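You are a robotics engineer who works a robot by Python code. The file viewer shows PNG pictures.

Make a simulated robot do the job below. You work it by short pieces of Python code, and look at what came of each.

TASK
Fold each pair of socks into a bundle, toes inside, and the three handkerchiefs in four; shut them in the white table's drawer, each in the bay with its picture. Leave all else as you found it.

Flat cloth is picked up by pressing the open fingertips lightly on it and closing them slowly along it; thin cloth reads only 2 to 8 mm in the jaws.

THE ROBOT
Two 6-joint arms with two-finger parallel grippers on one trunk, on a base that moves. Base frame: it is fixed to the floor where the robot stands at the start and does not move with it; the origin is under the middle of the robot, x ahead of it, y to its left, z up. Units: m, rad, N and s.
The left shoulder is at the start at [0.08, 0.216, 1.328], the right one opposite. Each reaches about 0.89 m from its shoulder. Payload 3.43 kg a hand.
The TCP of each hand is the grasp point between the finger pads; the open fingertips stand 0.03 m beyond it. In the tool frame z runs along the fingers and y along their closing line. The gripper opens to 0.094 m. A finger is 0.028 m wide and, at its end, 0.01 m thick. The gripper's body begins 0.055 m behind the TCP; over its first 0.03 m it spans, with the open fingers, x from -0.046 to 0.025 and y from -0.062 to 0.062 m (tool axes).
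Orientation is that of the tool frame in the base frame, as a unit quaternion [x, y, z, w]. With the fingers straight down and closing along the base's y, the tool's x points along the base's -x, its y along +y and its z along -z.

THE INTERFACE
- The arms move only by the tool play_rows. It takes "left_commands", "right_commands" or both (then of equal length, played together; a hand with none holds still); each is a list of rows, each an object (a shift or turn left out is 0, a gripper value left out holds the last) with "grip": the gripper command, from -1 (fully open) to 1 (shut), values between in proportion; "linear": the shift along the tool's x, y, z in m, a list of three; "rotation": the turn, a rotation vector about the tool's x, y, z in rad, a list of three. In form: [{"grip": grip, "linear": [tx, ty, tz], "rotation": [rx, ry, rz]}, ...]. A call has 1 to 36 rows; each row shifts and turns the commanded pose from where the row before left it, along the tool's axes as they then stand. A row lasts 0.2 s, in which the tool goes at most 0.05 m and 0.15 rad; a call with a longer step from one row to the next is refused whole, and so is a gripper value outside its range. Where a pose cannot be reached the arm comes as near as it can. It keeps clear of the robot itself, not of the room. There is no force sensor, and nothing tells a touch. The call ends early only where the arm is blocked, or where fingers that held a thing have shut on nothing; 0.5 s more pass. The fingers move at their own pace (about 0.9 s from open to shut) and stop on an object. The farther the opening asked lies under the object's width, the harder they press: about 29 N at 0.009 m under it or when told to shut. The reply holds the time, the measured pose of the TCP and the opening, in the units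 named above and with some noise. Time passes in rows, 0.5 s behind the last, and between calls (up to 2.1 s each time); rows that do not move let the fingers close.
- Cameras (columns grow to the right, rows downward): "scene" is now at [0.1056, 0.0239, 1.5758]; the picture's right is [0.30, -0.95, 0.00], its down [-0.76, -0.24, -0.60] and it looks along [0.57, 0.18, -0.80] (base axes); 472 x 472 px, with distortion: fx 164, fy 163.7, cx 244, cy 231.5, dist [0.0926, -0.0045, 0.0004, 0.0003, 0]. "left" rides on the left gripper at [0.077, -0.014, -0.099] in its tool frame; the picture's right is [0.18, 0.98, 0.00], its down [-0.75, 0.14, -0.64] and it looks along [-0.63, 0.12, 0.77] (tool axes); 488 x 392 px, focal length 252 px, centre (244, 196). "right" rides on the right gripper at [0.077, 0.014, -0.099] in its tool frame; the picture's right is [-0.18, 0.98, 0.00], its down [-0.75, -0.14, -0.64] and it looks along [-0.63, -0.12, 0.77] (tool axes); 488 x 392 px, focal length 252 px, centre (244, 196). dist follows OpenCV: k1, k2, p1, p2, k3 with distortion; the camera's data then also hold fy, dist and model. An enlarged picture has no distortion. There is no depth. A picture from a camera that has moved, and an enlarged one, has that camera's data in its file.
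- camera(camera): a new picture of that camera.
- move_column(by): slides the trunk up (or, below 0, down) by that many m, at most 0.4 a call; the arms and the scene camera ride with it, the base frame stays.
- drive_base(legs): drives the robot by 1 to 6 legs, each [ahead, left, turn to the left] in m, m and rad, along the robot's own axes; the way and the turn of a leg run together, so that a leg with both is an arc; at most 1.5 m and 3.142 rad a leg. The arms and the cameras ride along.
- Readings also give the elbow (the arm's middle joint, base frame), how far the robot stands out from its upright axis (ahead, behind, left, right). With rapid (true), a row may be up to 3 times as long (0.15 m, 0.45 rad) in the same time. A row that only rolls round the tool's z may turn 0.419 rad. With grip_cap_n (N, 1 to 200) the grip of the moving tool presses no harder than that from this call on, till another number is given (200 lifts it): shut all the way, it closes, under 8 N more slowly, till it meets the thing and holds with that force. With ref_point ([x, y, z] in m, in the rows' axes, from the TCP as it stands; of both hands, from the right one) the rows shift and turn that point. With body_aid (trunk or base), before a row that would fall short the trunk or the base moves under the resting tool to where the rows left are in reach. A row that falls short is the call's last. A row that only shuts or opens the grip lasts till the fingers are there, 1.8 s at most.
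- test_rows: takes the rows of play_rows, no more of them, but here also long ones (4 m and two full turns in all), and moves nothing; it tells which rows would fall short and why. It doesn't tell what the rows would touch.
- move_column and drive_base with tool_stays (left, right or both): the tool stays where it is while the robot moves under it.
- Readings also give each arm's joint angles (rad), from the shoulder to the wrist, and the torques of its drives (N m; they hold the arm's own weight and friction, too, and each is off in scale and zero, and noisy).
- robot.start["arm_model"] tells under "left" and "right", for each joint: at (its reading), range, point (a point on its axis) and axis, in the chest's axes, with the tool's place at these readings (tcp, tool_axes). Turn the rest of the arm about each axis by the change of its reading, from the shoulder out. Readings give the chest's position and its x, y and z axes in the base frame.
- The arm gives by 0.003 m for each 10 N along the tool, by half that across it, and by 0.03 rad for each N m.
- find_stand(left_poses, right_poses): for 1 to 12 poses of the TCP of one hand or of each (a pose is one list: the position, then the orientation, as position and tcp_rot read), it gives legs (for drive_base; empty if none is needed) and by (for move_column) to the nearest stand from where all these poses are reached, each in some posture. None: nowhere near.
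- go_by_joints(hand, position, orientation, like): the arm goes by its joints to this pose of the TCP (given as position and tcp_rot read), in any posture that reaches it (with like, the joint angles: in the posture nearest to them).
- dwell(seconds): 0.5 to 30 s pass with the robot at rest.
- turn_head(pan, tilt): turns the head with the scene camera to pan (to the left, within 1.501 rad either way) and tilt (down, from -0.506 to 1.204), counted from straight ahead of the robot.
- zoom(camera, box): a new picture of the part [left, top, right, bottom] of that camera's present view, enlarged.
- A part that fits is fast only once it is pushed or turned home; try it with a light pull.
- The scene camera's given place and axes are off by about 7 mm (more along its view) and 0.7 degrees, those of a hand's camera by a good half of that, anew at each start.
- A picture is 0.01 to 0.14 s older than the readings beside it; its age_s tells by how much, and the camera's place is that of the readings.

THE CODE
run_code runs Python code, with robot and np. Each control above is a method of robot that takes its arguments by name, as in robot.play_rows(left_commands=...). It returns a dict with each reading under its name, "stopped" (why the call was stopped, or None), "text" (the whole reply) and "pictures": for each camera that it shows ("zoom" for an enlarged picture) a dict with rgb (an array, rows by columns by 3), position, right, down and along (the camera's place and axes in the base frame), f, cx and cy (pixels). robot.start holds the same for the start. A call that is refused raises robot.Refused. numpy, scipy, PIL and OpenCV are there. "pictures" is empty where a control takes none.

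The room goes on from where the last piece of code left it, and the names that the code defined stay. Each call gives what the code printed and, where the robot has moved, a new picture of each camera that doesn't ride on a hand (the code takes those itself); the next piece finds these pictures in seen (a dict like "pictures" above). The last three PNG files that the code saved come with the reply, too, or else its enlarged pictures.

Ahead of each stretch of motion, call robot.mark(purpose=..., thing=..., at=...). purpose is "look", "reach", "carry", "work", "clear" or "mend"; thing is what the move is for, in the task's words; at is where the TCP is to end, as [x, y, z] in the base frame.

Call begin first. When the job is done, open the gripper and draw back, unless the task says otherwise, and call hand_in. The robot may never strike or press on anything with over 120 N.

Request:
begin()

```text
The code runs in /workdir/runs/start0.
time: 0.0
left_position: [0.3339, 0.3984, 0.8317]
left_tcp_rot: [-0.001, 1.0, 0.0, 0.0]
left_width: 0.094
left_joint angles: [0.625, -0.098, 0.0, 2.016, 0.0, -1.916, -0.623]
left_joint torques: [-0.9, 6.4, -0.07, 6.41, -0.05, -0.05, 0.06]
left_elbow: [0.081, 0.216, 0.964]
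right_position: [0.3817, 0.0765, 0.872]
right_tcp_rot: [0.0, 1.0, 0.0, 0.0]
right_width: 0.094
right_joint angles: [-0.77, 0.218, 0.0, 1.77, 0.0, -1.988, 0.77]
right_joint torques: [-0.18, 10.09, -0.09, 5.18, -0.01, 0.06, 0.04]
right_elbow: [0.162, -0.136, 0.982]
trunk travel left (down, up): [-0.66, 0.18]
robot x, y, heading: [-0.0015, 0.005, -0.002]
stands out: [0.44, 0.33, 0.46, 0.31]
chest position: [0.0002, 0.0001, 1.328]
chest axes: [[1.0, 0.0, -0.0002], [0.0, 1.0, -0.0001], [0.0002, 0.0001, 1.0]]
head pan, tilt: [0.305, 0.925]
at 0 s; pictures: scene
```

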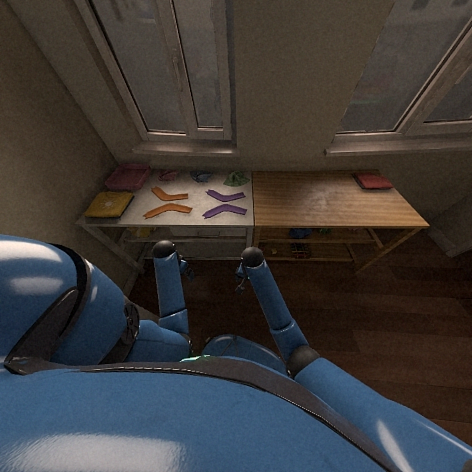

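```python
import numpy as np, cv2
from PIL import Image
print(robot.start.keys())
print(robot.start['arm_model'])
for k,v in robot.start['pictures']['scene'].items():
    if k!='rgb': print(k,v)
z=robot.zoom(camera='scene',box=[70,130,270,290])
p=z['pictures']['zoom']; print({k:v for k,v in p.items() if k!='rgb'}, p['rgb'].shape)
Image.fromarray(p['rgb']).save('z1.png')
for c in ['left','right']:
    r=robot.camera(camera=c); Image.fromarray(r['pictures'][c]['rgb']).save(c+'.png')
print(r['text'])
```

```text
dict_keys(['stopped', 'text', 'time', 'left_position', 'left_tcp_rot', 'left_width', 'left_joint angles', 'left_joint torques', 'left_elbow', 'right_position', 'right_tcp_rot', 'right_width', 'right_joint angles', 'right_joint torques', 'right_elbow', 'trunk travel left (down, up)', 'robot x, y, heading', 'stands out', 'chest position', 'chest axes', 'head pan, tilt', 'pictures', 'arm_model'])
{'left': {'at': [0.62413, -0.09826, 0.0, 2.01551, 0.00017, -1.91655, -0.62308], 'range': [[-1.8675, 1.8675], [-1.15192, 2.16421], [0.0, 0.0], [0.03491, 2.56563], [-2.86234, 2.86234], [-2.00713, 2.00713], [-3.00197, 3.00197]], 'point': [[0.0798, 0.2155, 0.1021], [0.0798, 0.2155, 0.0002], [0.0712, 0.2093, -0.108], [0.0809, 0.2163, -0.3641], [0.1687, 0.2795, -0.3644], [0.3335, 0.3982, -0.291], [0.3335, 0.3982, -0.361]], 'axis': [[-0.0002, -0.0001, 1.0], [0.5844, -0.8115, 0.0], [0.0, 0.0, 0.0], [0.5844, -0.8115, 0.0], [-0.7632, -0.5496, -0.3398], [0.5844, -0.8115, 0.0002], [-0.0009, -0.0004, 1.0]], 'slides': [False, False, False, False, False, False, False], 'tcp': [0.3337, 0.3983, -0.496], 'tool_axes': [[-1.0, -0.0011, -0.0009], [-0.0011, 1.0, 0.0004], [0.0009, 0.0004, -1.0]]}, 'right': {'at': [-0.76934, 0.21817, 0.0, 1.76976, 0.00017, -1.98845, 0.76899], 'range': [[-1.8675, 1.8675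], [-1.15192, 2.16421], [0.0, 0.0], [0.03491, 2.56563], [-2.86234, 2.86234], [-2.00713, 2.00713], [-3.00197, 3.00197]], 'point': [[0.0798, -0.2158, 0.1021], [0.0798, -0.2157, 0.0002], [0.0967, -0.1994, -0.1059], [0.1622, -0.136, -0.3456], [0.2397, -0.061, -0.3383], [0.3815, 0.0764, -0.2507], [0.3815, 0.0764, -0.3207]], 'axis': [[0.0002, 0.0001, -1.0], [0.6957, -0.7184, 0.0], [0.0, 0.0, 0.0], [0.6957, -0.7184, 0.0], [0.6567, 0.636, 0.4053], [0.6957, -0.7183, -0.0001], [-0.0003, -0.0001, -1.0]], 'slides': [False, False, False, False, False, False, False], 'tcp': [0.3814, 0.0764, -0.4557], 'tool_axes': [[-1.0, -0.0005, 0.0003], [-0.0005, 1.0, -0.0001], [-0.0003, -0.0001, -1.0]]}}
position [0.1056 0.0239 1.5758]
right [ 0.3008 -0.9537  0.    ]
down [-0.7621 -0.2404 -0.6012]
along [ 0.5733  0.1808 -0.7991]
f 164.0
cx 244.0
cy 231.5
fy 163.7
dist [ 0.0926 -0.0045  0.0004  0.0003  0.    ]
model radial
age_s 0.018
{'position': array([0.1056, 0.0239, 1.5758]), 'right': array([ 0.3008, -0.9537,  0.    ]), 'down': array([-0.7621, -0.2404, -0.6012]), 'along': array([ 0.5733,  0.1808, -0.7991]), 'f': 415.6, 'cx': 406.3, 'cy': 287.3, 'age_s': 0.018} (472, 472, 3)
taken
at 0 s; pictures: z1.png, left.png, right.png
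```

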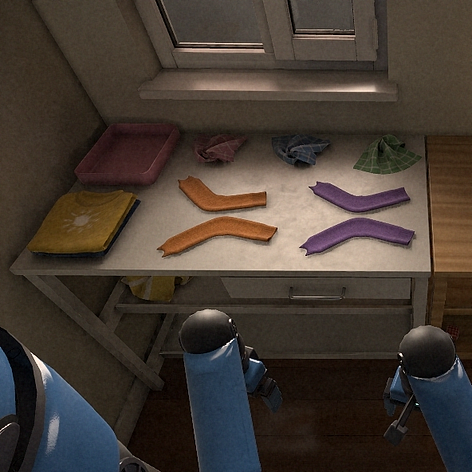

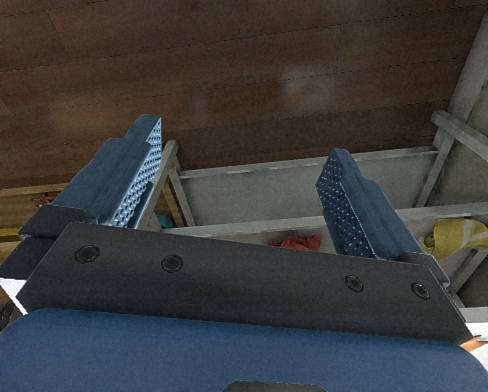

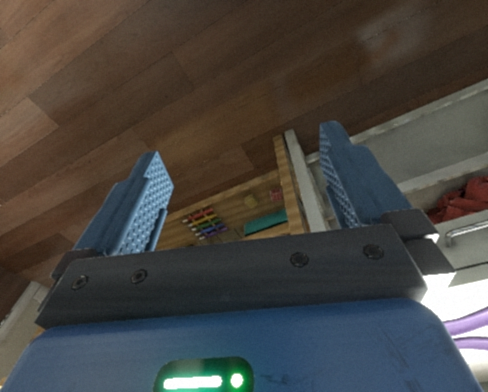

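```python
def zoom(box,name,cam='scene',scale=2):
    z=robot.zoom(camera=cam,box=box)
    p=z['pictures']['zoom']
    im=Image.fromarray(p['rgb'])
    if scale!=1: im=im.resize((im.width*scale,im.height*scale),Image.LANCZOS)
    im.save(name+'.png')
    return p
za=zoom([135,160,205,230],'za')
zb=zoom([190,160,260,230],'zb')
zc=zoom([150,200,260,280],'zc')
```

```text
at 0 s; pictures: za.png, zb.png, zc.png
```

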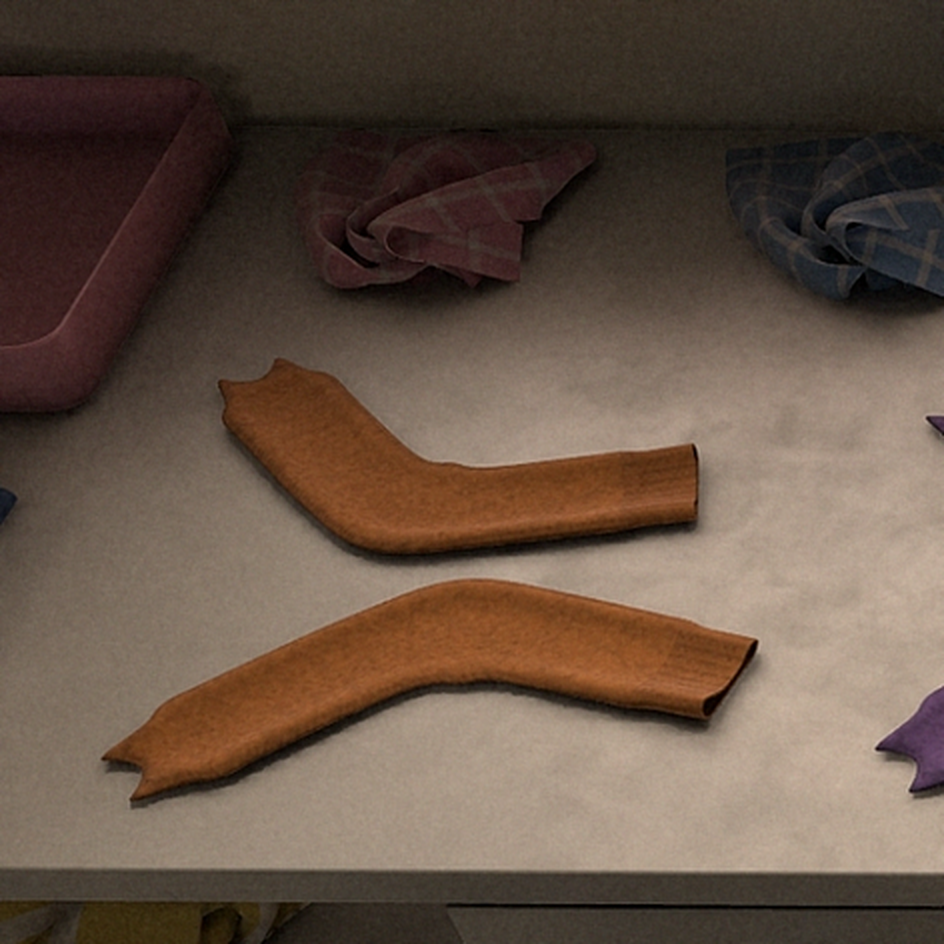

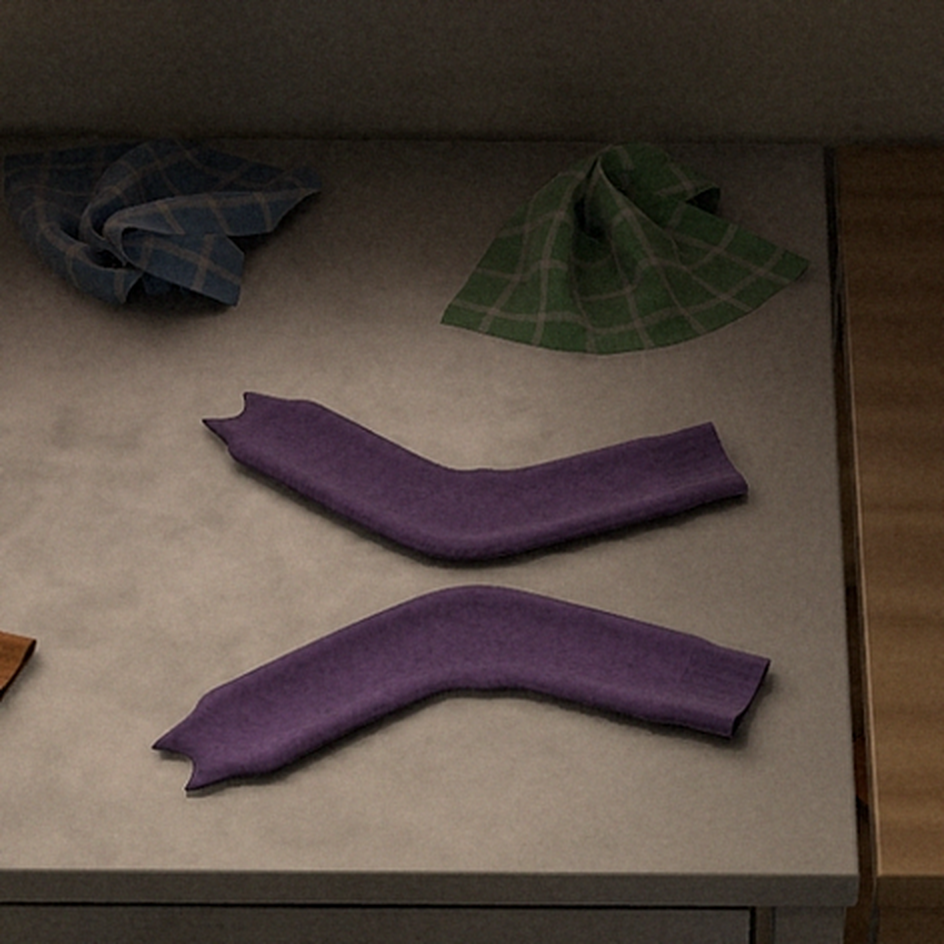

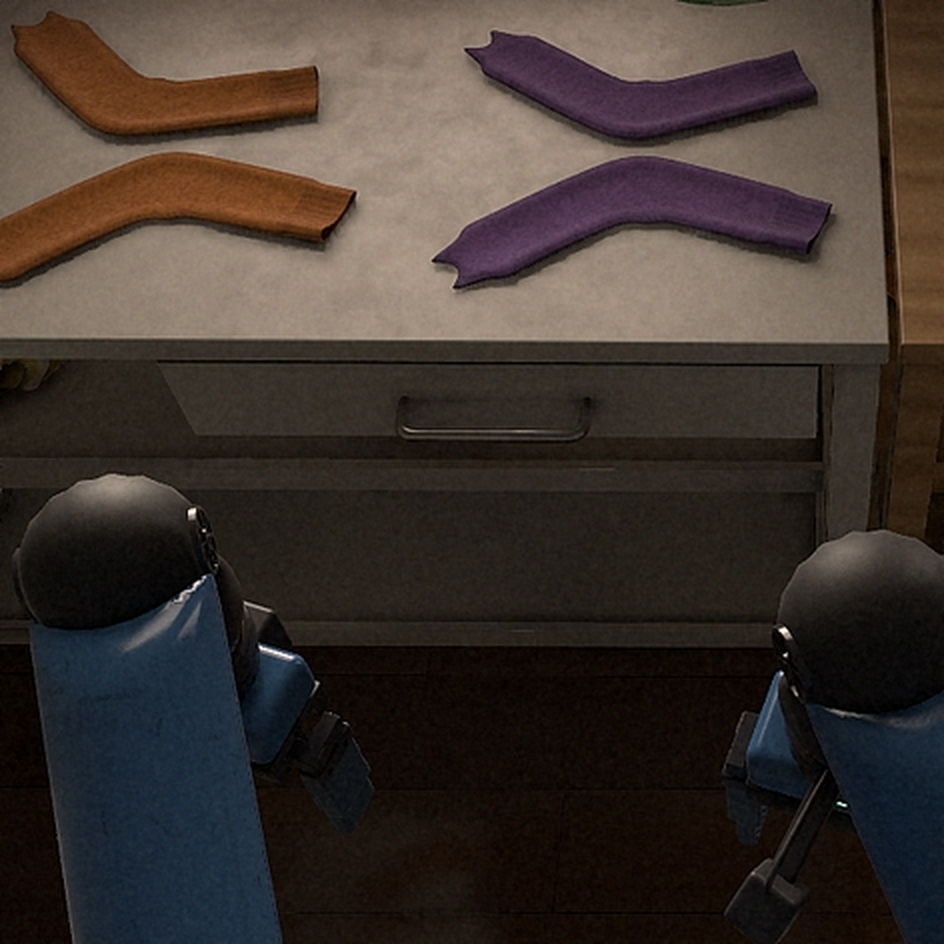

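```python
zr=zoom([368,190,488,310],'zr',cam='right')
zr2=zoom([388,280,488,380],'zr2',cam='right')
zl=zoom([400,270,488,358],'zl',cam='left')
for p in (zr,zr2,zl): print({k:v for k,v in p.items() if k!='rgb'}, p['rgb'].shape)
```

```text
{'position': array([0.3034, 0.0893, 0.9714]), 'right': array([1.843e-01, 9.829e-01, 4.000e-04]), 'down': array([ 0.7539, -0.1416,  0.6416]), 'along': array([ 0.6306, -0.1179, -0.7671]), 'f': 822.5, 'cx': -309.1, 'cy': 19.6, 'age_s': 0.043} (392, 488, 3)
{'position': array([0.3034, 0.0893, 0.9714]), 'right': array([1.843e-01, 9.829e-01, 4.000e-04]), 'down': array([ 0.7539, -0.1416,  0.6416]), 'along': array([ 0.6306, -0.1179, -0.7671]), 'f': 987.0, 'cx': -468.5, 'cy': -329.3, 'age_s': 0.043} (392, 488, 3)
{'position': array([0.2566, 0.3838, 0.9306]), 'right': array([-1.847e-01,  9.828e-01,  9.000e-04]), 'down': array([0.7531, 0.1408, 0.6427]), 'along': array([ 0.6315,  0.1194, -0.7661]), 'f': 1121.6, 'cx': -598.9, 'cy': -329.6, 'age_s': 0.036} (392, 488, 3)
at 0 s; pictures: zr.png, zr2.png, zl.png
```

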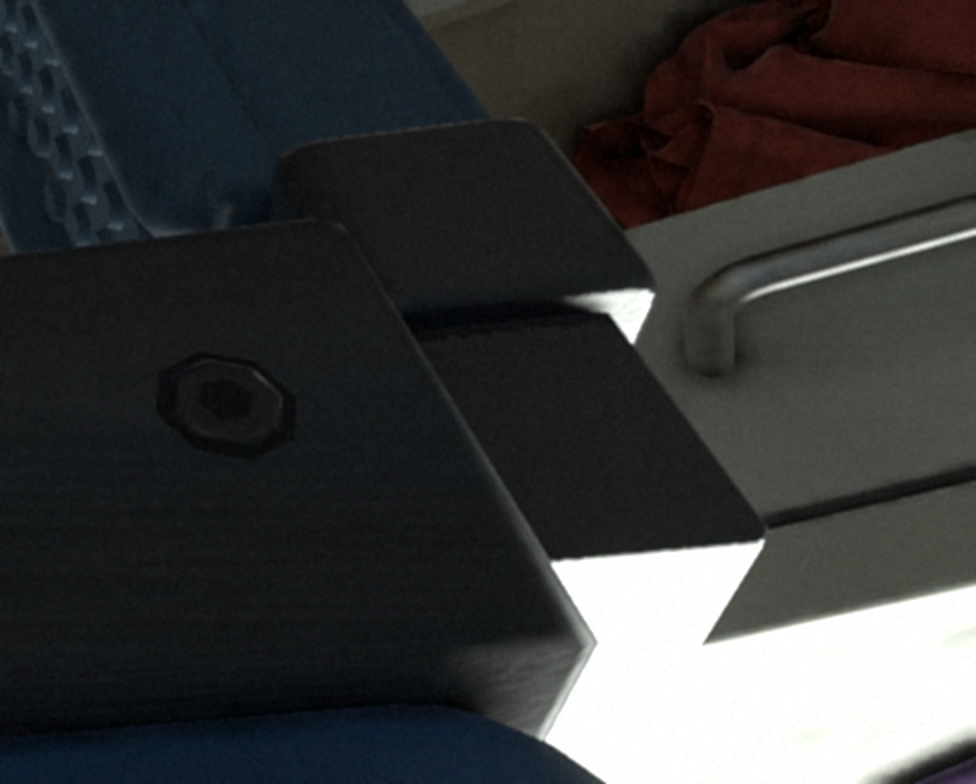

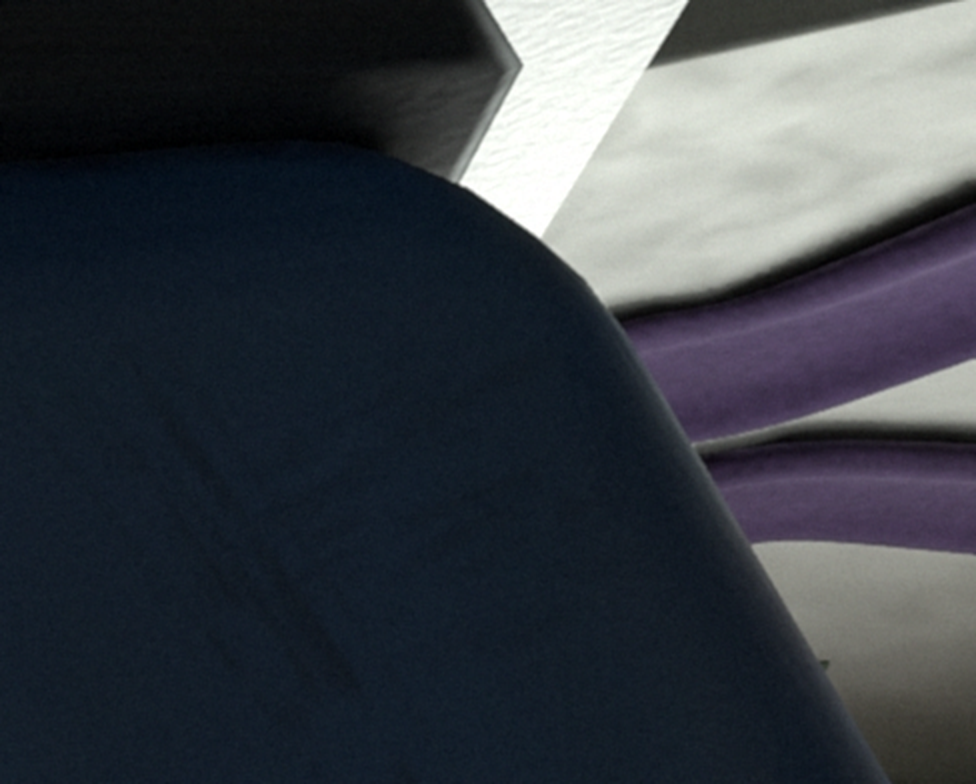

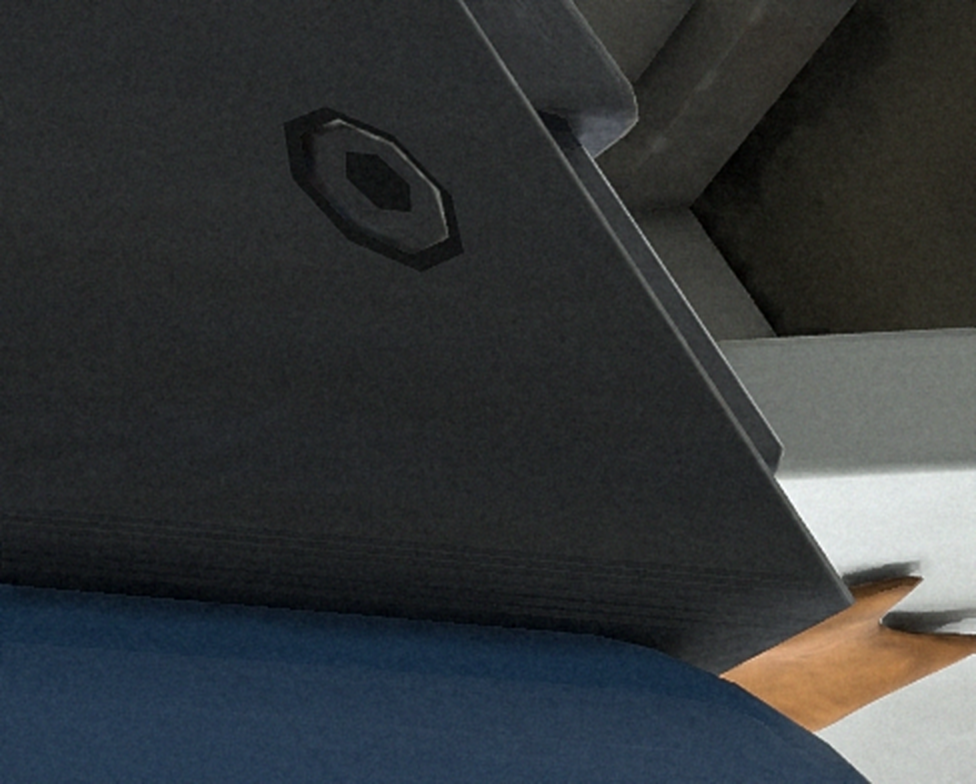

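```python
from scipy.spatial.transform import Rotation as R
np.set_printoptions(precision=4,suppress=True,linewidth=150)
def ray(p,u,v,s=1):
    u=(u+0.5)/s-0.5; v=(v+0.5)/s-0.5
    if 'dist' in p and p['dist'] is not None and np.any(np.array(p['dist'])!=0):
        K=np.array([[p['f'],0,p['cx']],[0,p.get('fy',p['f']),p['cy']],[0,0,1.]])
        x,y=cv2.undistortPoints(np.array([[[u,v]]],float),K,np.array(p['dist'],float))[0,0]
    else:
        x=(u-p['cx'])/p['f']; y=(v-p['cy'])/p.get('fy',p['f'])
    d=np.array(p['along'])+x*np.array(p['right'])+y*np.array(p['down'])
    return np.array(p['position'],float), d/np.linalg.norm(d)
def tri(*rays):
    A=np.zeros((3,3));b=np.zeros(3)
    for o,d in rays:
        M=np.eye(3)-np.outer(d,d);A+=M;b+=M@o
    x=np.linalg.solve(A,b)
    return x,[float(np.linalg.norm(np.cross(x-o,d))) for o,d in rays]
def onz(p,u,v,z,s=1):
    o,d=ray(p,u,v,s); return o+d*(z-o[2])/d[2]
def proj(p,X,s=1):
    X=np.atleast_2d(X)-p['position']
    c=np.stack([X@p['right'],X@p['down'],X@p['along']],-1)
    x=c[:,0]/c[:,2];y=c[:,1]/c[:,2]
    if 'dist' in p and p['dist'] is not None:
        k1,k2,p1,p2,k3=p['dist']; r2=x*x+y*y; rad=1+k1*r2+k2*r2**2+k3*r2**3
        x,y=x*rad+2*p1*x*y+p2*(r2+2*x*x), y*rad+p1*(r2+2*y*y)+2*p2*x*y
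    return (np.stack([p['f']*x+p['cx'],p.get('fy',p['f'])*y+p['cy']],-1)+0.5)*s-0.5
print('handle foot',tri(ray(zr,708,365,2),ray(zc,585,403,2)))
print('toe',tri(ray(zl,922,580,2),ray(za,132,801,2)))
p=z['pictures']['zoom']
for H in (0.74,0.76,0.78):
    print(H,[onz(p,u,v,H) for u,v in [(10,270),(430,272),(425,135),(120,127)]])
```

```text
handle foot (array([0.6866, 0.3699, 0.7017]), [0.01136827179023692, 0.011368271790236991])
toe (array([0.5897, 0.8243, 0.7731]), [0.006858808696975347, 0.006858808696975508])
0.74 [array([0.4492, 1.2119, 0.74  ]), array([0.7709, 0.1694, 0.74  ]), array([1.3563, 0.3502, 0.74  ]), array([1.0782, 1.395 , 0.74  ])]
0.76 [array([0.4409, 1.1834, 0.76  ]), array([0.755 , 0.1659, 0.76  ]), array([1.3264, 0.3424, 0.76  ]), array([1.0549, 1.3622, 0.76  ])]
0.78 [array([0.4327, 1.155 , 0.78  ]), array([0.7391, 0.1624, 0.78  ]), array([1.2965, 0.3346, 0.78  ]), array([1.0316, 1.3294, 0.78  ])]
at 0 s; pictures: none, as the robot has not moved
```

```python
H=0.77
p=z['pictures']['zoom']
c1=onz(p,10,270,H); c0=onz(zb,856,872,H,2)
ev=(c1-c0); Lt=np.linalg.norm(ev); ev/=Lt; eu=np.array([ev[1],-ev[0],0]); ez=np.array([0,0,1.])
TH=np.arctan2(eu[1],eu[0]); O=np.array([c0[0],c0[1],0.])
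print(O,TH,Lt)
def W(u,v,zz): return O+u*eu+v*ev+zz*ez
def T(X): X=np.asarray(X)-O; return np.stack([X@eu,X@ev,X[...,2]],-1)
def ortho(ps,u0,u1,v0,v1,res=0.001,zz=None,name='ortho',grid=0.05,gain=1.0):
    zz=H if zz is None else zz
    us=np.arange(u1,u0,-res); vs=np.arange(v1,v0,-res)
    VV,UU=np.meshgrid(vs,us)
    X=O+UU[...,None]*eu+VV[...,None]*ev+zz*ez
    out=np.zeros(UU.shape+(3,),np.uint8)
    if isinstance(ps,dict): ps=[ps]
    for p in ps:
        q=proj(p,X.reshape(-1,3)).reshape(UU.shape+(2,)).astype(np.float32)
        h,w=p['rgb'].shape[:2]
        m=(q[...,0]>=0)&(q[...,0]<=w-1)&(q[...,1]>=0)&(q[...,1]<=h-1)&((X-p['position'])@p['along']>0)
        im=cv2.remap(np.ascontiguousarray(p['rgb']),q[...,0],q[...,1],cv2.INTER_CUBIC)
        out[m]=im[m]
    raw=out.copy()
    out=(255*np.clip(out/255.*gain,0,1)**0.8).astype(np.uint8)
    if grid:
        ov=out.copy()
        for u in np.arange(np.ceil(u0/grid)*grid,u1,grid):
            y=int(round((u1-u)/res)); cv2.line(ov,(0,y),(out.shape[1],y),(0,255,255),1)
        for v in np.arange(np.ceil(v0/grid)*grid,v1,grid):
            x=int(round((v1-v)/res)); cv2.line(ov,(x,0),(x,out.shape[0]),(0,255,255),1)
        out=cv2.addWeighted(ov,0.25,out,0.75,0)
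        for u in np.arange(np.ceil(u0/grid)*grid,u1,grid):
            y=int(round((u1-u)/res)); cv2.putText(out,'%.2f'%u,(2,y-2),cv2.FONT_HERSHEY_SIMPLEX,0.4,(255,255,0),1)
        for v in np.arange(np.ceil(v0/grid)*grid,v1,grid):
            x=int(round((v1-v)/res)); cv2.putText(out,'%.2f'%v,(x+2,12),cv2.FONT_HERSHEY_SIMPLEX,0.4,(255,255,0),1)
    if name: Image.fromarray(out).save(name+'.png')
    return raw
ortho([robot.start['pictures']['scene'],p,za,zb],-0.1,0.65,-0.3,1.1,gain=1.3)
print('robot in table frame',T([0,0,0]))
print('handle',T([0.6866,0.3699,0.7017]))
for q in [(158,363),(818,367),(816,437),(197,434),(405,403),(585,403)]:
    o,d=ray(zc,*q,2); t=(0.02-T(o)[0])/(d@eu); print(q,T(o+t*d))
```

```text
[0.7514 0.1646 0.    ] 0.30344089647555766 1.052714562336989
robot in table frame [-0.7662  0.0674  0.    ]
handle [-0.0005  0.2153  0.7017]
(158, 363) [0.02   0.5502 0.718 ]
(818, 367) [0.02   0.0494 0.7145]
(816, 437) [0.02   0.0503 0.6227]
(197, 434) [0.02   0.5517 0.6254]
(405, 403) [0.02   0.3738 0.6679]
(585, 403) [0.02   0.2322 0.6682]
at 0 s; pictures: ortho.png
```

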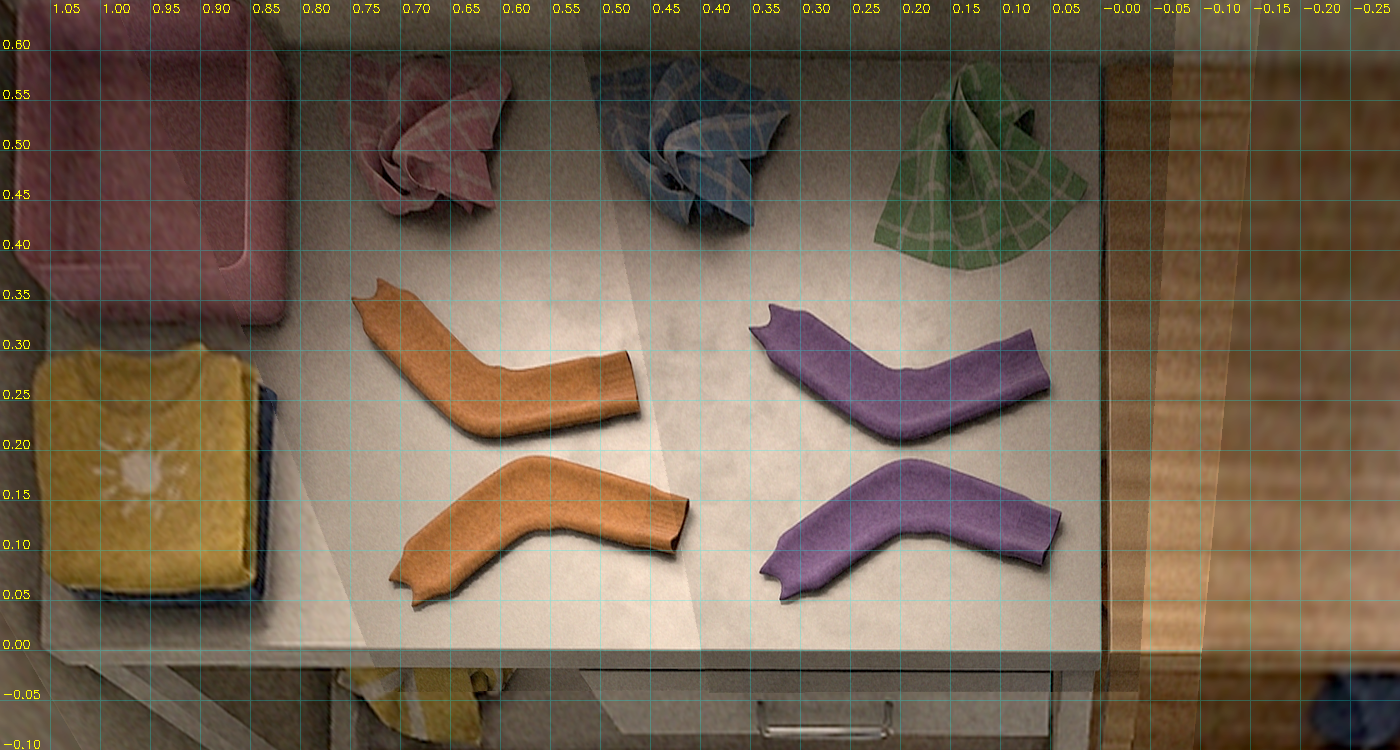

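```python
zd=zoom([160,270,320,430],'zd')
im=np.array(Image.open('zd.png')).astype(float); Image.fromarray((255*(im/255)**0.55).astype(np.uint8)).save('zd.png')
ze=zoom([60,190,280,330],'ze')
im=np.array(Image.open('ze.png')).astype(float); Image.fromarray((255*(im/255)**0.55).astype(np.uint8)).save('ze.png')
AM=robot.start['arm_model']
def fk(hand,q):
    m=AM[hand]; Rm=np.eye(3); t=np.zeros(3); pts=[]
    for i in range(7):
        a=np.array(m['axis'][i]); pt=np.array(m['point'][i])
        pts.append(Rm@pt+t)
        if np.linalg.norm(a)<0.5: continue
        Ri=R.from_rotvec(a/np.linalg.norm(a)*(q[i]-m['at'][i])).as_matrix()
        t=t+Rm@(pt-Ri@pt); Rm=Rm@Ri
    return Rm@np.array(m['tcp'])+t, Rm@np.array(m['tool_axes']).T, np.array(pts)
print(fk('left',robot.start['left_joint angles']))
print(fk('left',[0]*7))
print(fk('right',[0]*7))
```

```text
(array([ 0.3338,  0.3987, -0.4958]), array([[-1.    , -0.0021,  0.0019],
       [-0.0021,  1.    ,  0.0013],
       [-0.0019,  0.0013, -1.    ]]), array([[ 0.0798,  0.2155,  0.1021],
       [ 0.0798,  0.2155,  0.0002],
       [ 0.0712,  0.2093, -0.108 ],
       [ 0.081 ,  0.2164, -0.3641],
       [ 0.1687,  0.2796, -0.3643],
       [ 0.3334,  0.3984, -0.2908],
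       [ 0.3334,  0.3985, -0.3608]]))
(array([ 0.08  ,  0.2157, -0.8848]), array([[-1.    , -0.0001,  0.0002],
       [-0.0001,  1.    ,  0.0002],
       [-0.0002,  0.0002, -1.    ]]), array([[ 0.0798,  0.2155,  0.1021],
       [ 0.0798,  0.2155,  0.0002],
       [ 0.0799,  0.2155, -0.1085],
       [ 0.1169,  0.2156, -0.3622],
       [ 0.0799,  0.2156, -0.4639],
       [ 0.0799,  0.2156, -0.6798],
       [ 0.0799,  0.2156, -0.7498]]))
(array([ 0.08  , -0.2156, -0.8848]), array([[-1.    , -0.0001,  0.0002],
       [-0.0001,  1.    ,  0.0002],
       [-0.0002,  0.0002, -1.    ]]), array([[ 0.0798, -0.2158,  0.1021],
       [ 0.0799, -0.2157,  0.0002],
       [ 0.0798, -0.2157, -0.1085],
       [ 0.1169, -0.2157, -0.3622],
       [ 0.0799, -0.2157, -0.4638],
       [ 0.08  , -0.2156, -0.6798],
       [ 0.08  , -0.2156, -0.7498]]))
at 0 s; pictures: zd.png, ze.png
```

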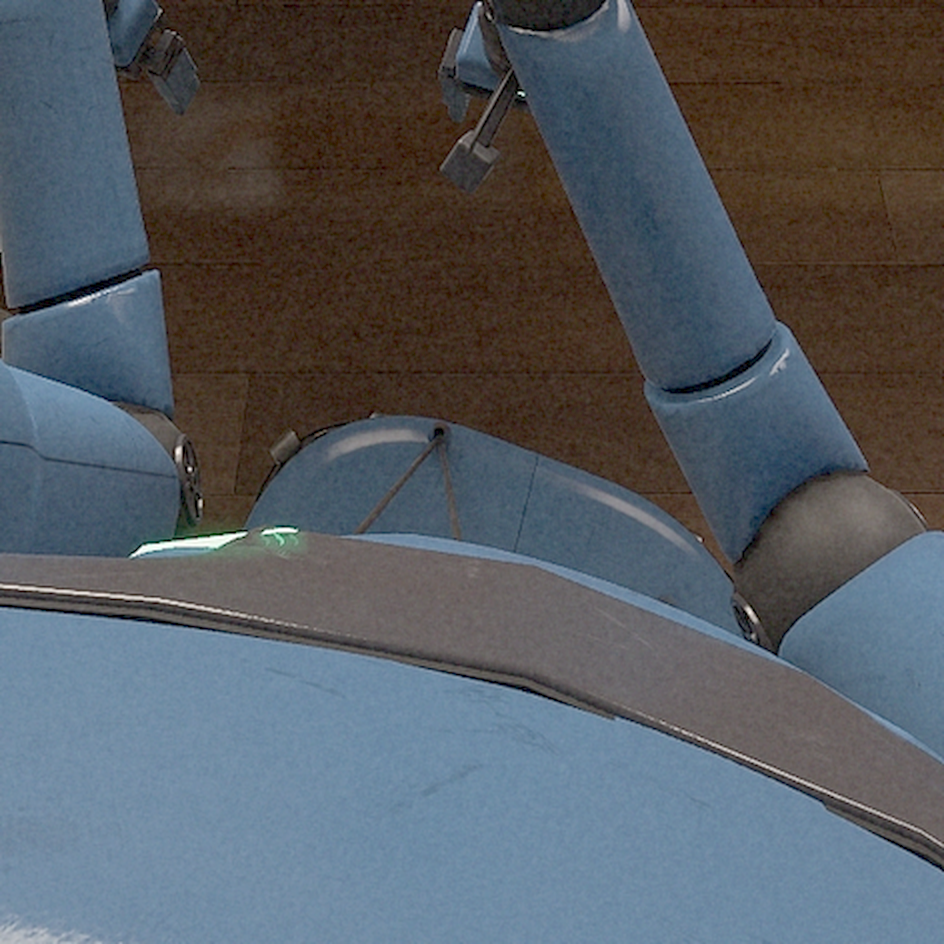

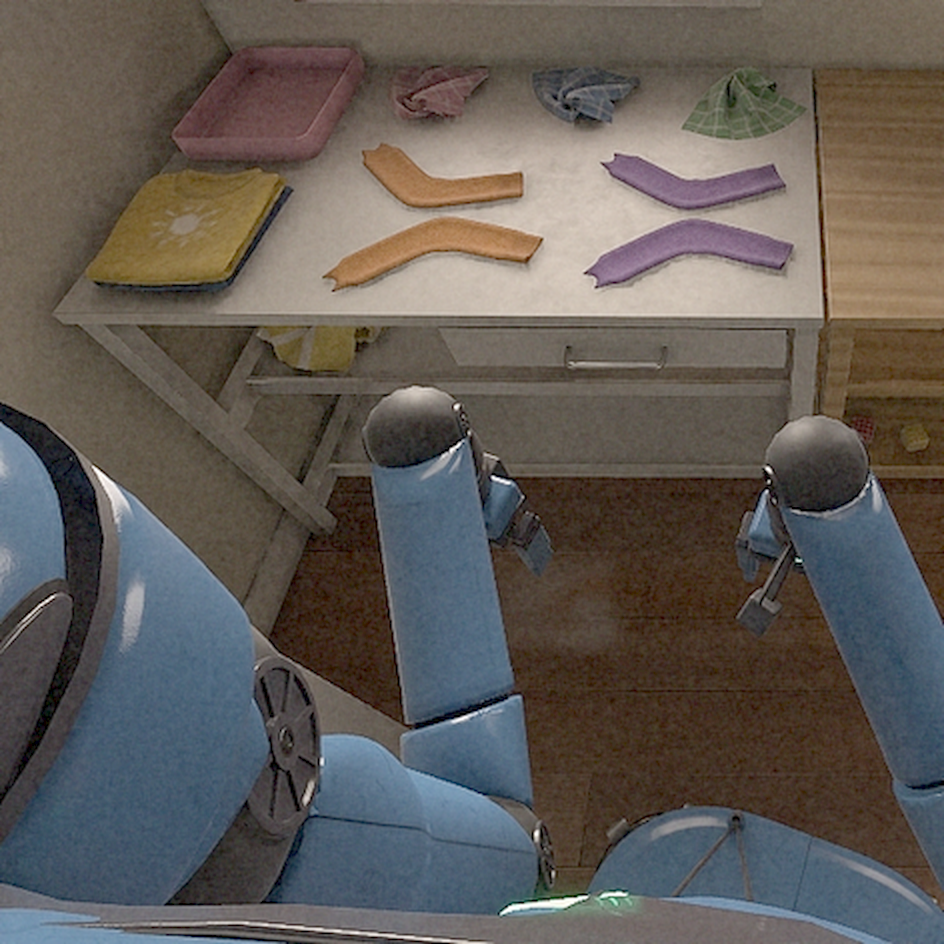

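```python
zf=zoom([95,310,175,390],'zf')
im=np.array(Image.open('zf.png')).astype(float); Image.fromarray((255*(im/255)**0.55).astype(np.uint8)).save('zf.png')
im=robot.start['pictures']['scene']['rgb'].astype(float); Image.fromarray((255*(im/255)**0.55).astype(np.uint8)).resize((1180,1180),Image.LANCZOS).save('s.png')
for zz in (0.0,0.15,0.3,0.4):
    print(zz,[onz(zd,u,v,zz,2) for u,v in [(258,500),(400,414),(537,452),(700,540)]])
print('floor: leg',T(onz(ze,330,533,0,2)),'skirting',T(onz(ze,300,550,0,2)),T(onz(ze,270,635,0,2)))
for zz in (0,0.3,0.5,0.8): print(zz,T(onz(ze,252,628,zz,2)),T(onz(ze,405,728,zz,2)))
```

```text
0.0 [array([0.0734, 0.339 , 0.    ]), array([0.2199, 0.1964, 0.    ]), array([0.2341, 0.0058, 0.    ]), array([ 0.2054, -0.2198,  0.    ])]
0.15 [array([0.0765, 0.309 , 0.15  ]), array([0.209, 0.18 , 0.15 ]), array([0.2219, 0.0075, 0.15  ]), array([ 0.1959, -0.1966,  0.15  ])]
0.3 [array([0.0796, 0.2791, 0.3   ]), array([0.1981, 0.1636, 0.3   ]), array([0.2096, 0.0092, 0.3   ]), array([ 0.1864, -0.1734,  0.3   ])]
0.4 [array([0.0816, 0.2591, 0.4   ]), array([0.1909, 0.1526, 0.4   ]), array([0.2015, 0.0104, 0.4   ]), array([ 0.1801, -0.158 ,  0.4   ])]
floor: leg [0.0144 1.0443 0.    ] skirting [-0.0245  1.0953  0.    ] [-0.2034  1.0877  0.    ]
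0 [-0.1896  1.1298  0.    ] [-0.3734  0.7641  0.    ]
0.3 [-0.2788  0.9259  0.3   ] [-0.4276  0.6298  0.3   ]
0.5 [-0.3383  0.79    0.5   ] [-0.4638  0.5403  0.5   ]
0.8 [-0.4276  0.586   0.8   ] [-0.518  0.406  0.8  ]
at 0 s; pictures: zf.png, s.png
```

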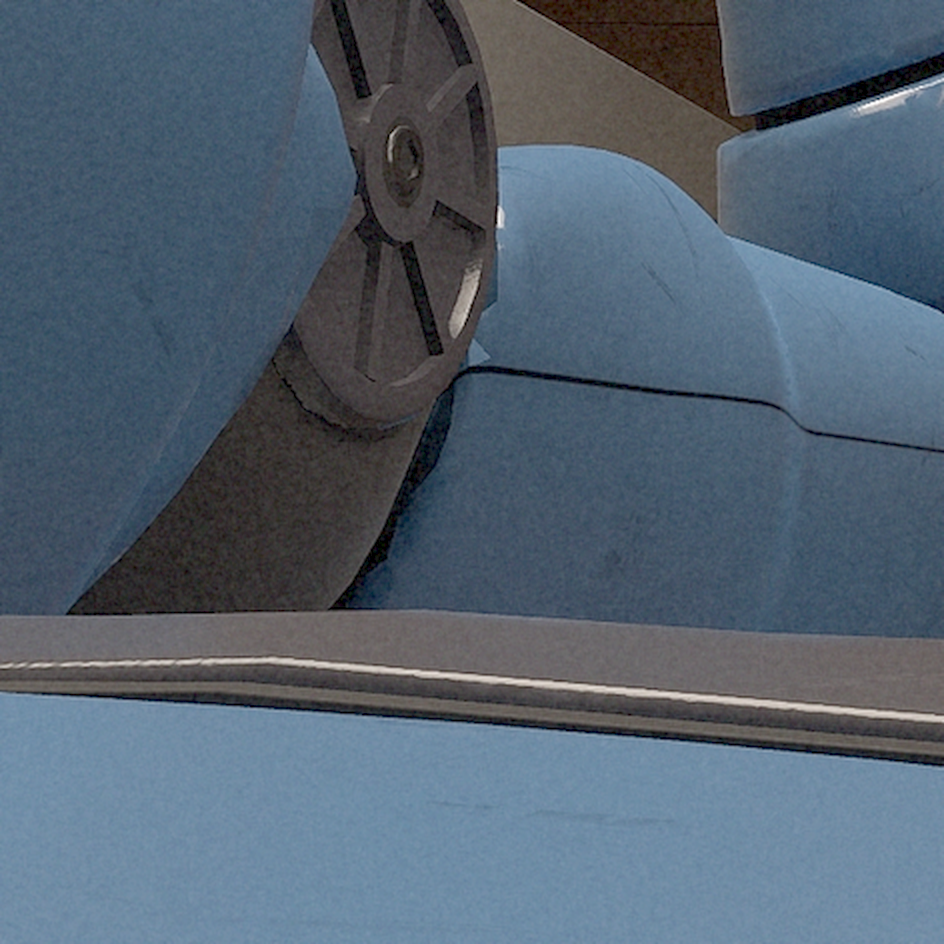

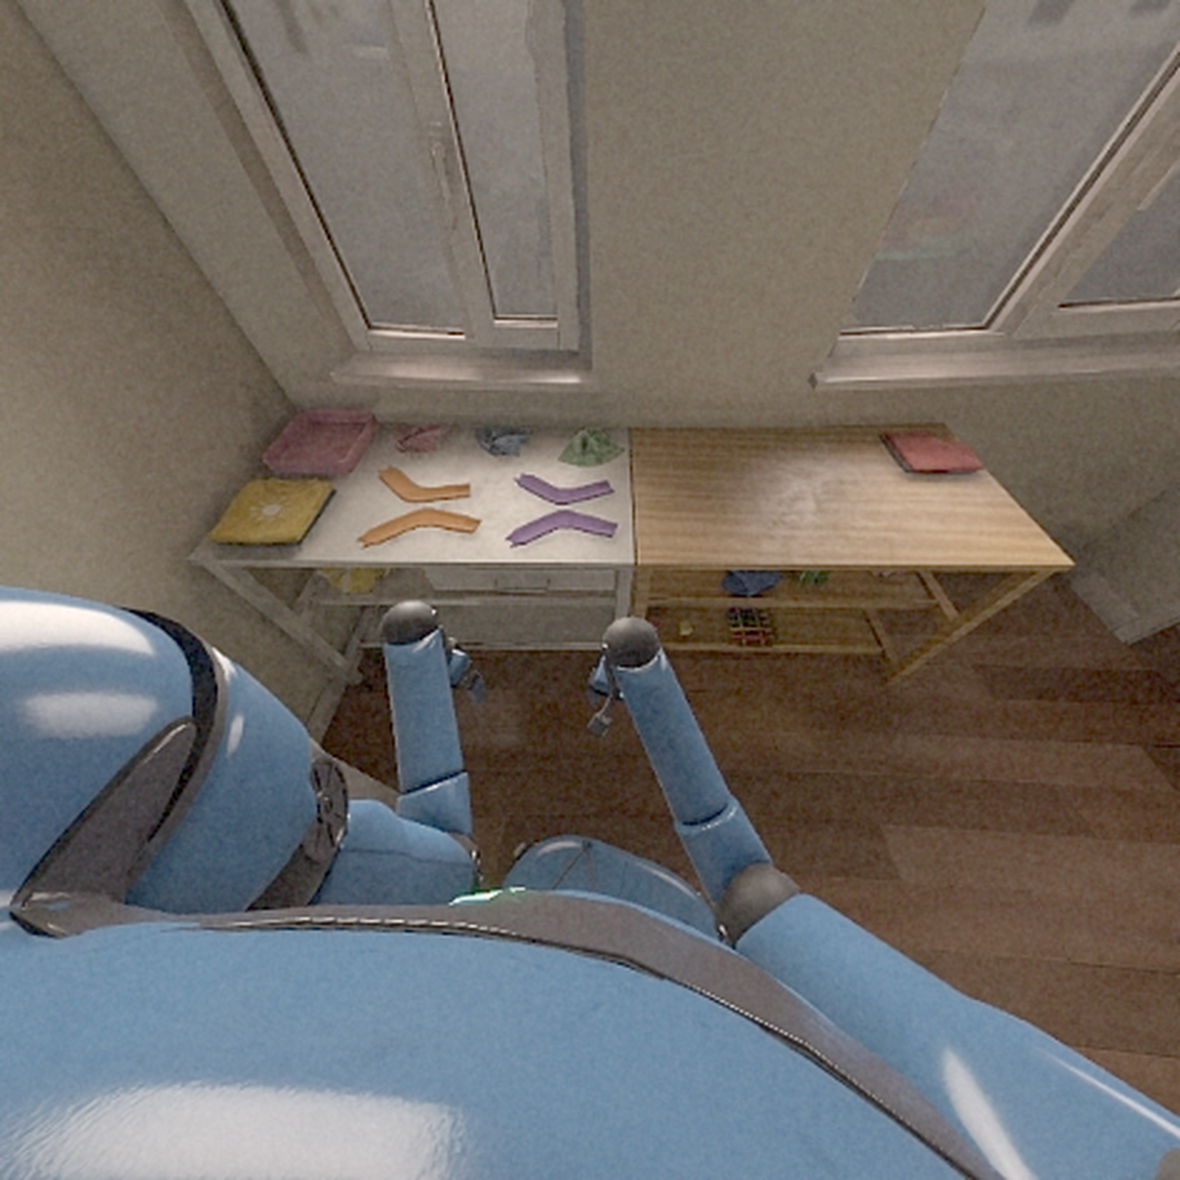

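```python
robot.mark(purpose='look',thing="way to the white table",at=[0.334,0.398,0.832])
r=robot.turn_head(pan=1.25,tilt=0.85)
print(r['text'])
def snap(cam='scene',name=None,scale=2,g=0.65):
    r=robot.camera(camera=cam); p=r['pictures'][cam]
    im=(255*(p['rgb']/255.)**g).astype(np.uint8)
    Image.fromarray(im).resize((im.shape[1]*scale,im.shape[0]*scale),Image.LANCZOS).save((name or cam)+'.png')
    return p
s1=snap()
print({k:v for k,v in s1.items() if k!='rgb'})
```

```text
time: 1.6
left_position: [0.3339, 0.3984, 0.8317]
left_tcp_rot: [-0.001, 1.0, 0.0, 0.0]
left_width: 0.094
left_joint angles: [0.625, -0.098, 0.0, 2.016, 0.0, -1.916, -0.623]
left_joint torques: [-0.86, 6.45, -0.11, 6.45, -0.06, -0.04, 0.05]
left_elbow: [0.081, 0.216, 0.964]
right_position: [0.3817, 0.0765, 0.872]
right_tcp_rot: [0.0, 1.0, 0.0, 0.0]
right_width: 0.094
right_joint angles: [-0.77, 0.218, 0.0, 1.77, 0.0, -1.988, 0.77]
right_joint torques: [-0.24, 10.17, -0.12, 5.35, -0.04, 0.11, 0.05]
right_elbow: [0.162, -0.136, 0.982]
trunk travel left (down, up): [-0.66, 0.18]
robot x, y, heading: [-0.0015, 0.005, -0.002]
stands out: [0.44, 0.33, 0.46, 0.31]
chest position: [0.0002, 0.0001, 1.328]
chest axes: [[1.0, 0.0, -0.0001], [0.0, 1.0, -0.0001], [0.0001, 0.0001, 1.0]]
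head pan, tilt: [1.246, 0.85]
{'position': array([0.0568, 0.0794, 1.5819]), 'right': array([ 0.948 , -0.3182, -0.0001]), 'down': array([-0.2392, -0.7124, -0.6598]), 'along': array([ 0.2099,  0.6255, -0.7514]), 'f': 164.0, 'cx': 244.0, 'cy': 231.5, 'fy': 163.7, 'dist': array([ 0.0926, -0.0045,  0.0004,  0.0003,  0.    ]), 'model': 'radial', 'age_s': 0.016}
at 2 s; pictures: scene, scene.png
```

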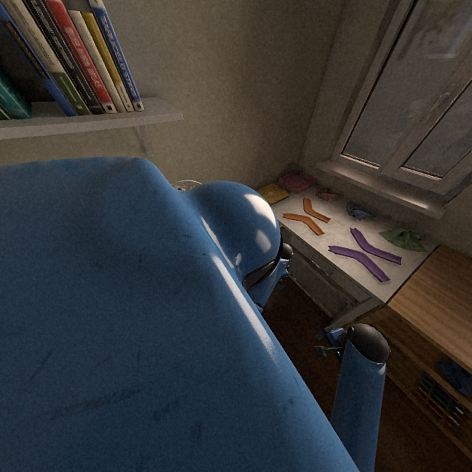

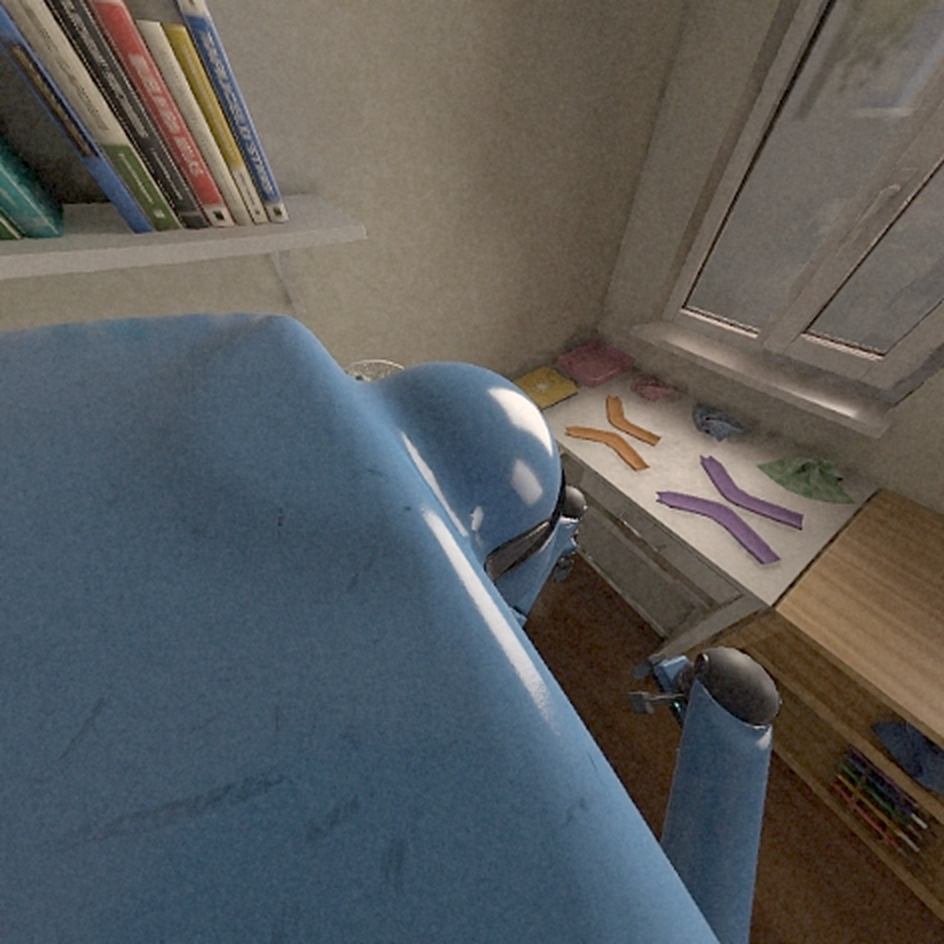

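```python
zg=zoom([150,150,230,230],'zg')
for zz in (1.2,1.3,1.4,1.45):
    print(zz,T(onz(s1,0,262,zz,2)),T(onz(s1,365,228,zz,2)),T(onz(s1,315,195,zz,2)))
for zz in (0.4,0.6,0.8,1.0): print('wire',T(onz(s1,375,370,zz,2)))
L0=robot.camera(camera='left')['pictures']['left']
for q in [(487,0),(400,0),(300,0),(200,0)]:
    print(q,[T(onz(L0,*q,zz)) for zz in (0,0.3,0.5,0.7)])
zh=zoom([330,0,488,127],'zh',cam='left')
```

```text
1.2 [-1.0861  1.6598  1.2   ] [-0.181  1.601  1.2  ] [-0.185   2.1216  1.2   ]
1.3 [-0.9819  1.2583  1.3   ] [-0.3139  1.2148  1.3   ] [-0.3168  1.5991  1.3   ]
1.4 [-0.8778  0.8567  1.4   ] [-0.4467  0.8287  1.4   ] [-0.4486  1.0766  1.4   ]
1.45 [-0.8257  0.6559  1.45  ] [-0.5131  0.6356  1.45  ] [-0.5145  0.8154  1.45  ]
wire [-0.1963  2.015   0.4   ]
wire [-0.2796  1.6954  0.6   ]
wire [-0.3628  1.3758  0.8   ]
wire [-0.4461  1.0562  1.    ]
(487, 0) [array([-0.2894,  1.0588,  0.    ]), array([-0.3272,  0.8325,  0.3   ]), array([-0.3524,  0.6817,  0.5   ]), array([-0.3776,  0.5309,  0.7   ])]
(400, 0) [array([-0.3193,  0.8063,  0.    ]), array([-0.3475,  0.6615,  0.3   ]), array([-0.3662,  0.5649,  0.5   ]), array([-0.385 ,  0.4684,  0.7   ])]
(300, 0) [array([-0.3536,  0.5163,  0.    ]), array([-0.3707,  0.465 ,  0.3   ]), array([-0.3821,  0.4307,  0.5   ]), array([-0.3935,  0.3965,  0.7   ])]
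(200, 0) [array([-0.3878,  0.2265,  0.    ]), array([-0.3939,  0.2686,  0.3   ]), array([-0.398 ,  0.2966,  0.5   ]), array([-0.402 ,  0.3247,  0.7   ])]
at 2 s; pictures: zg.png, zh.png
```

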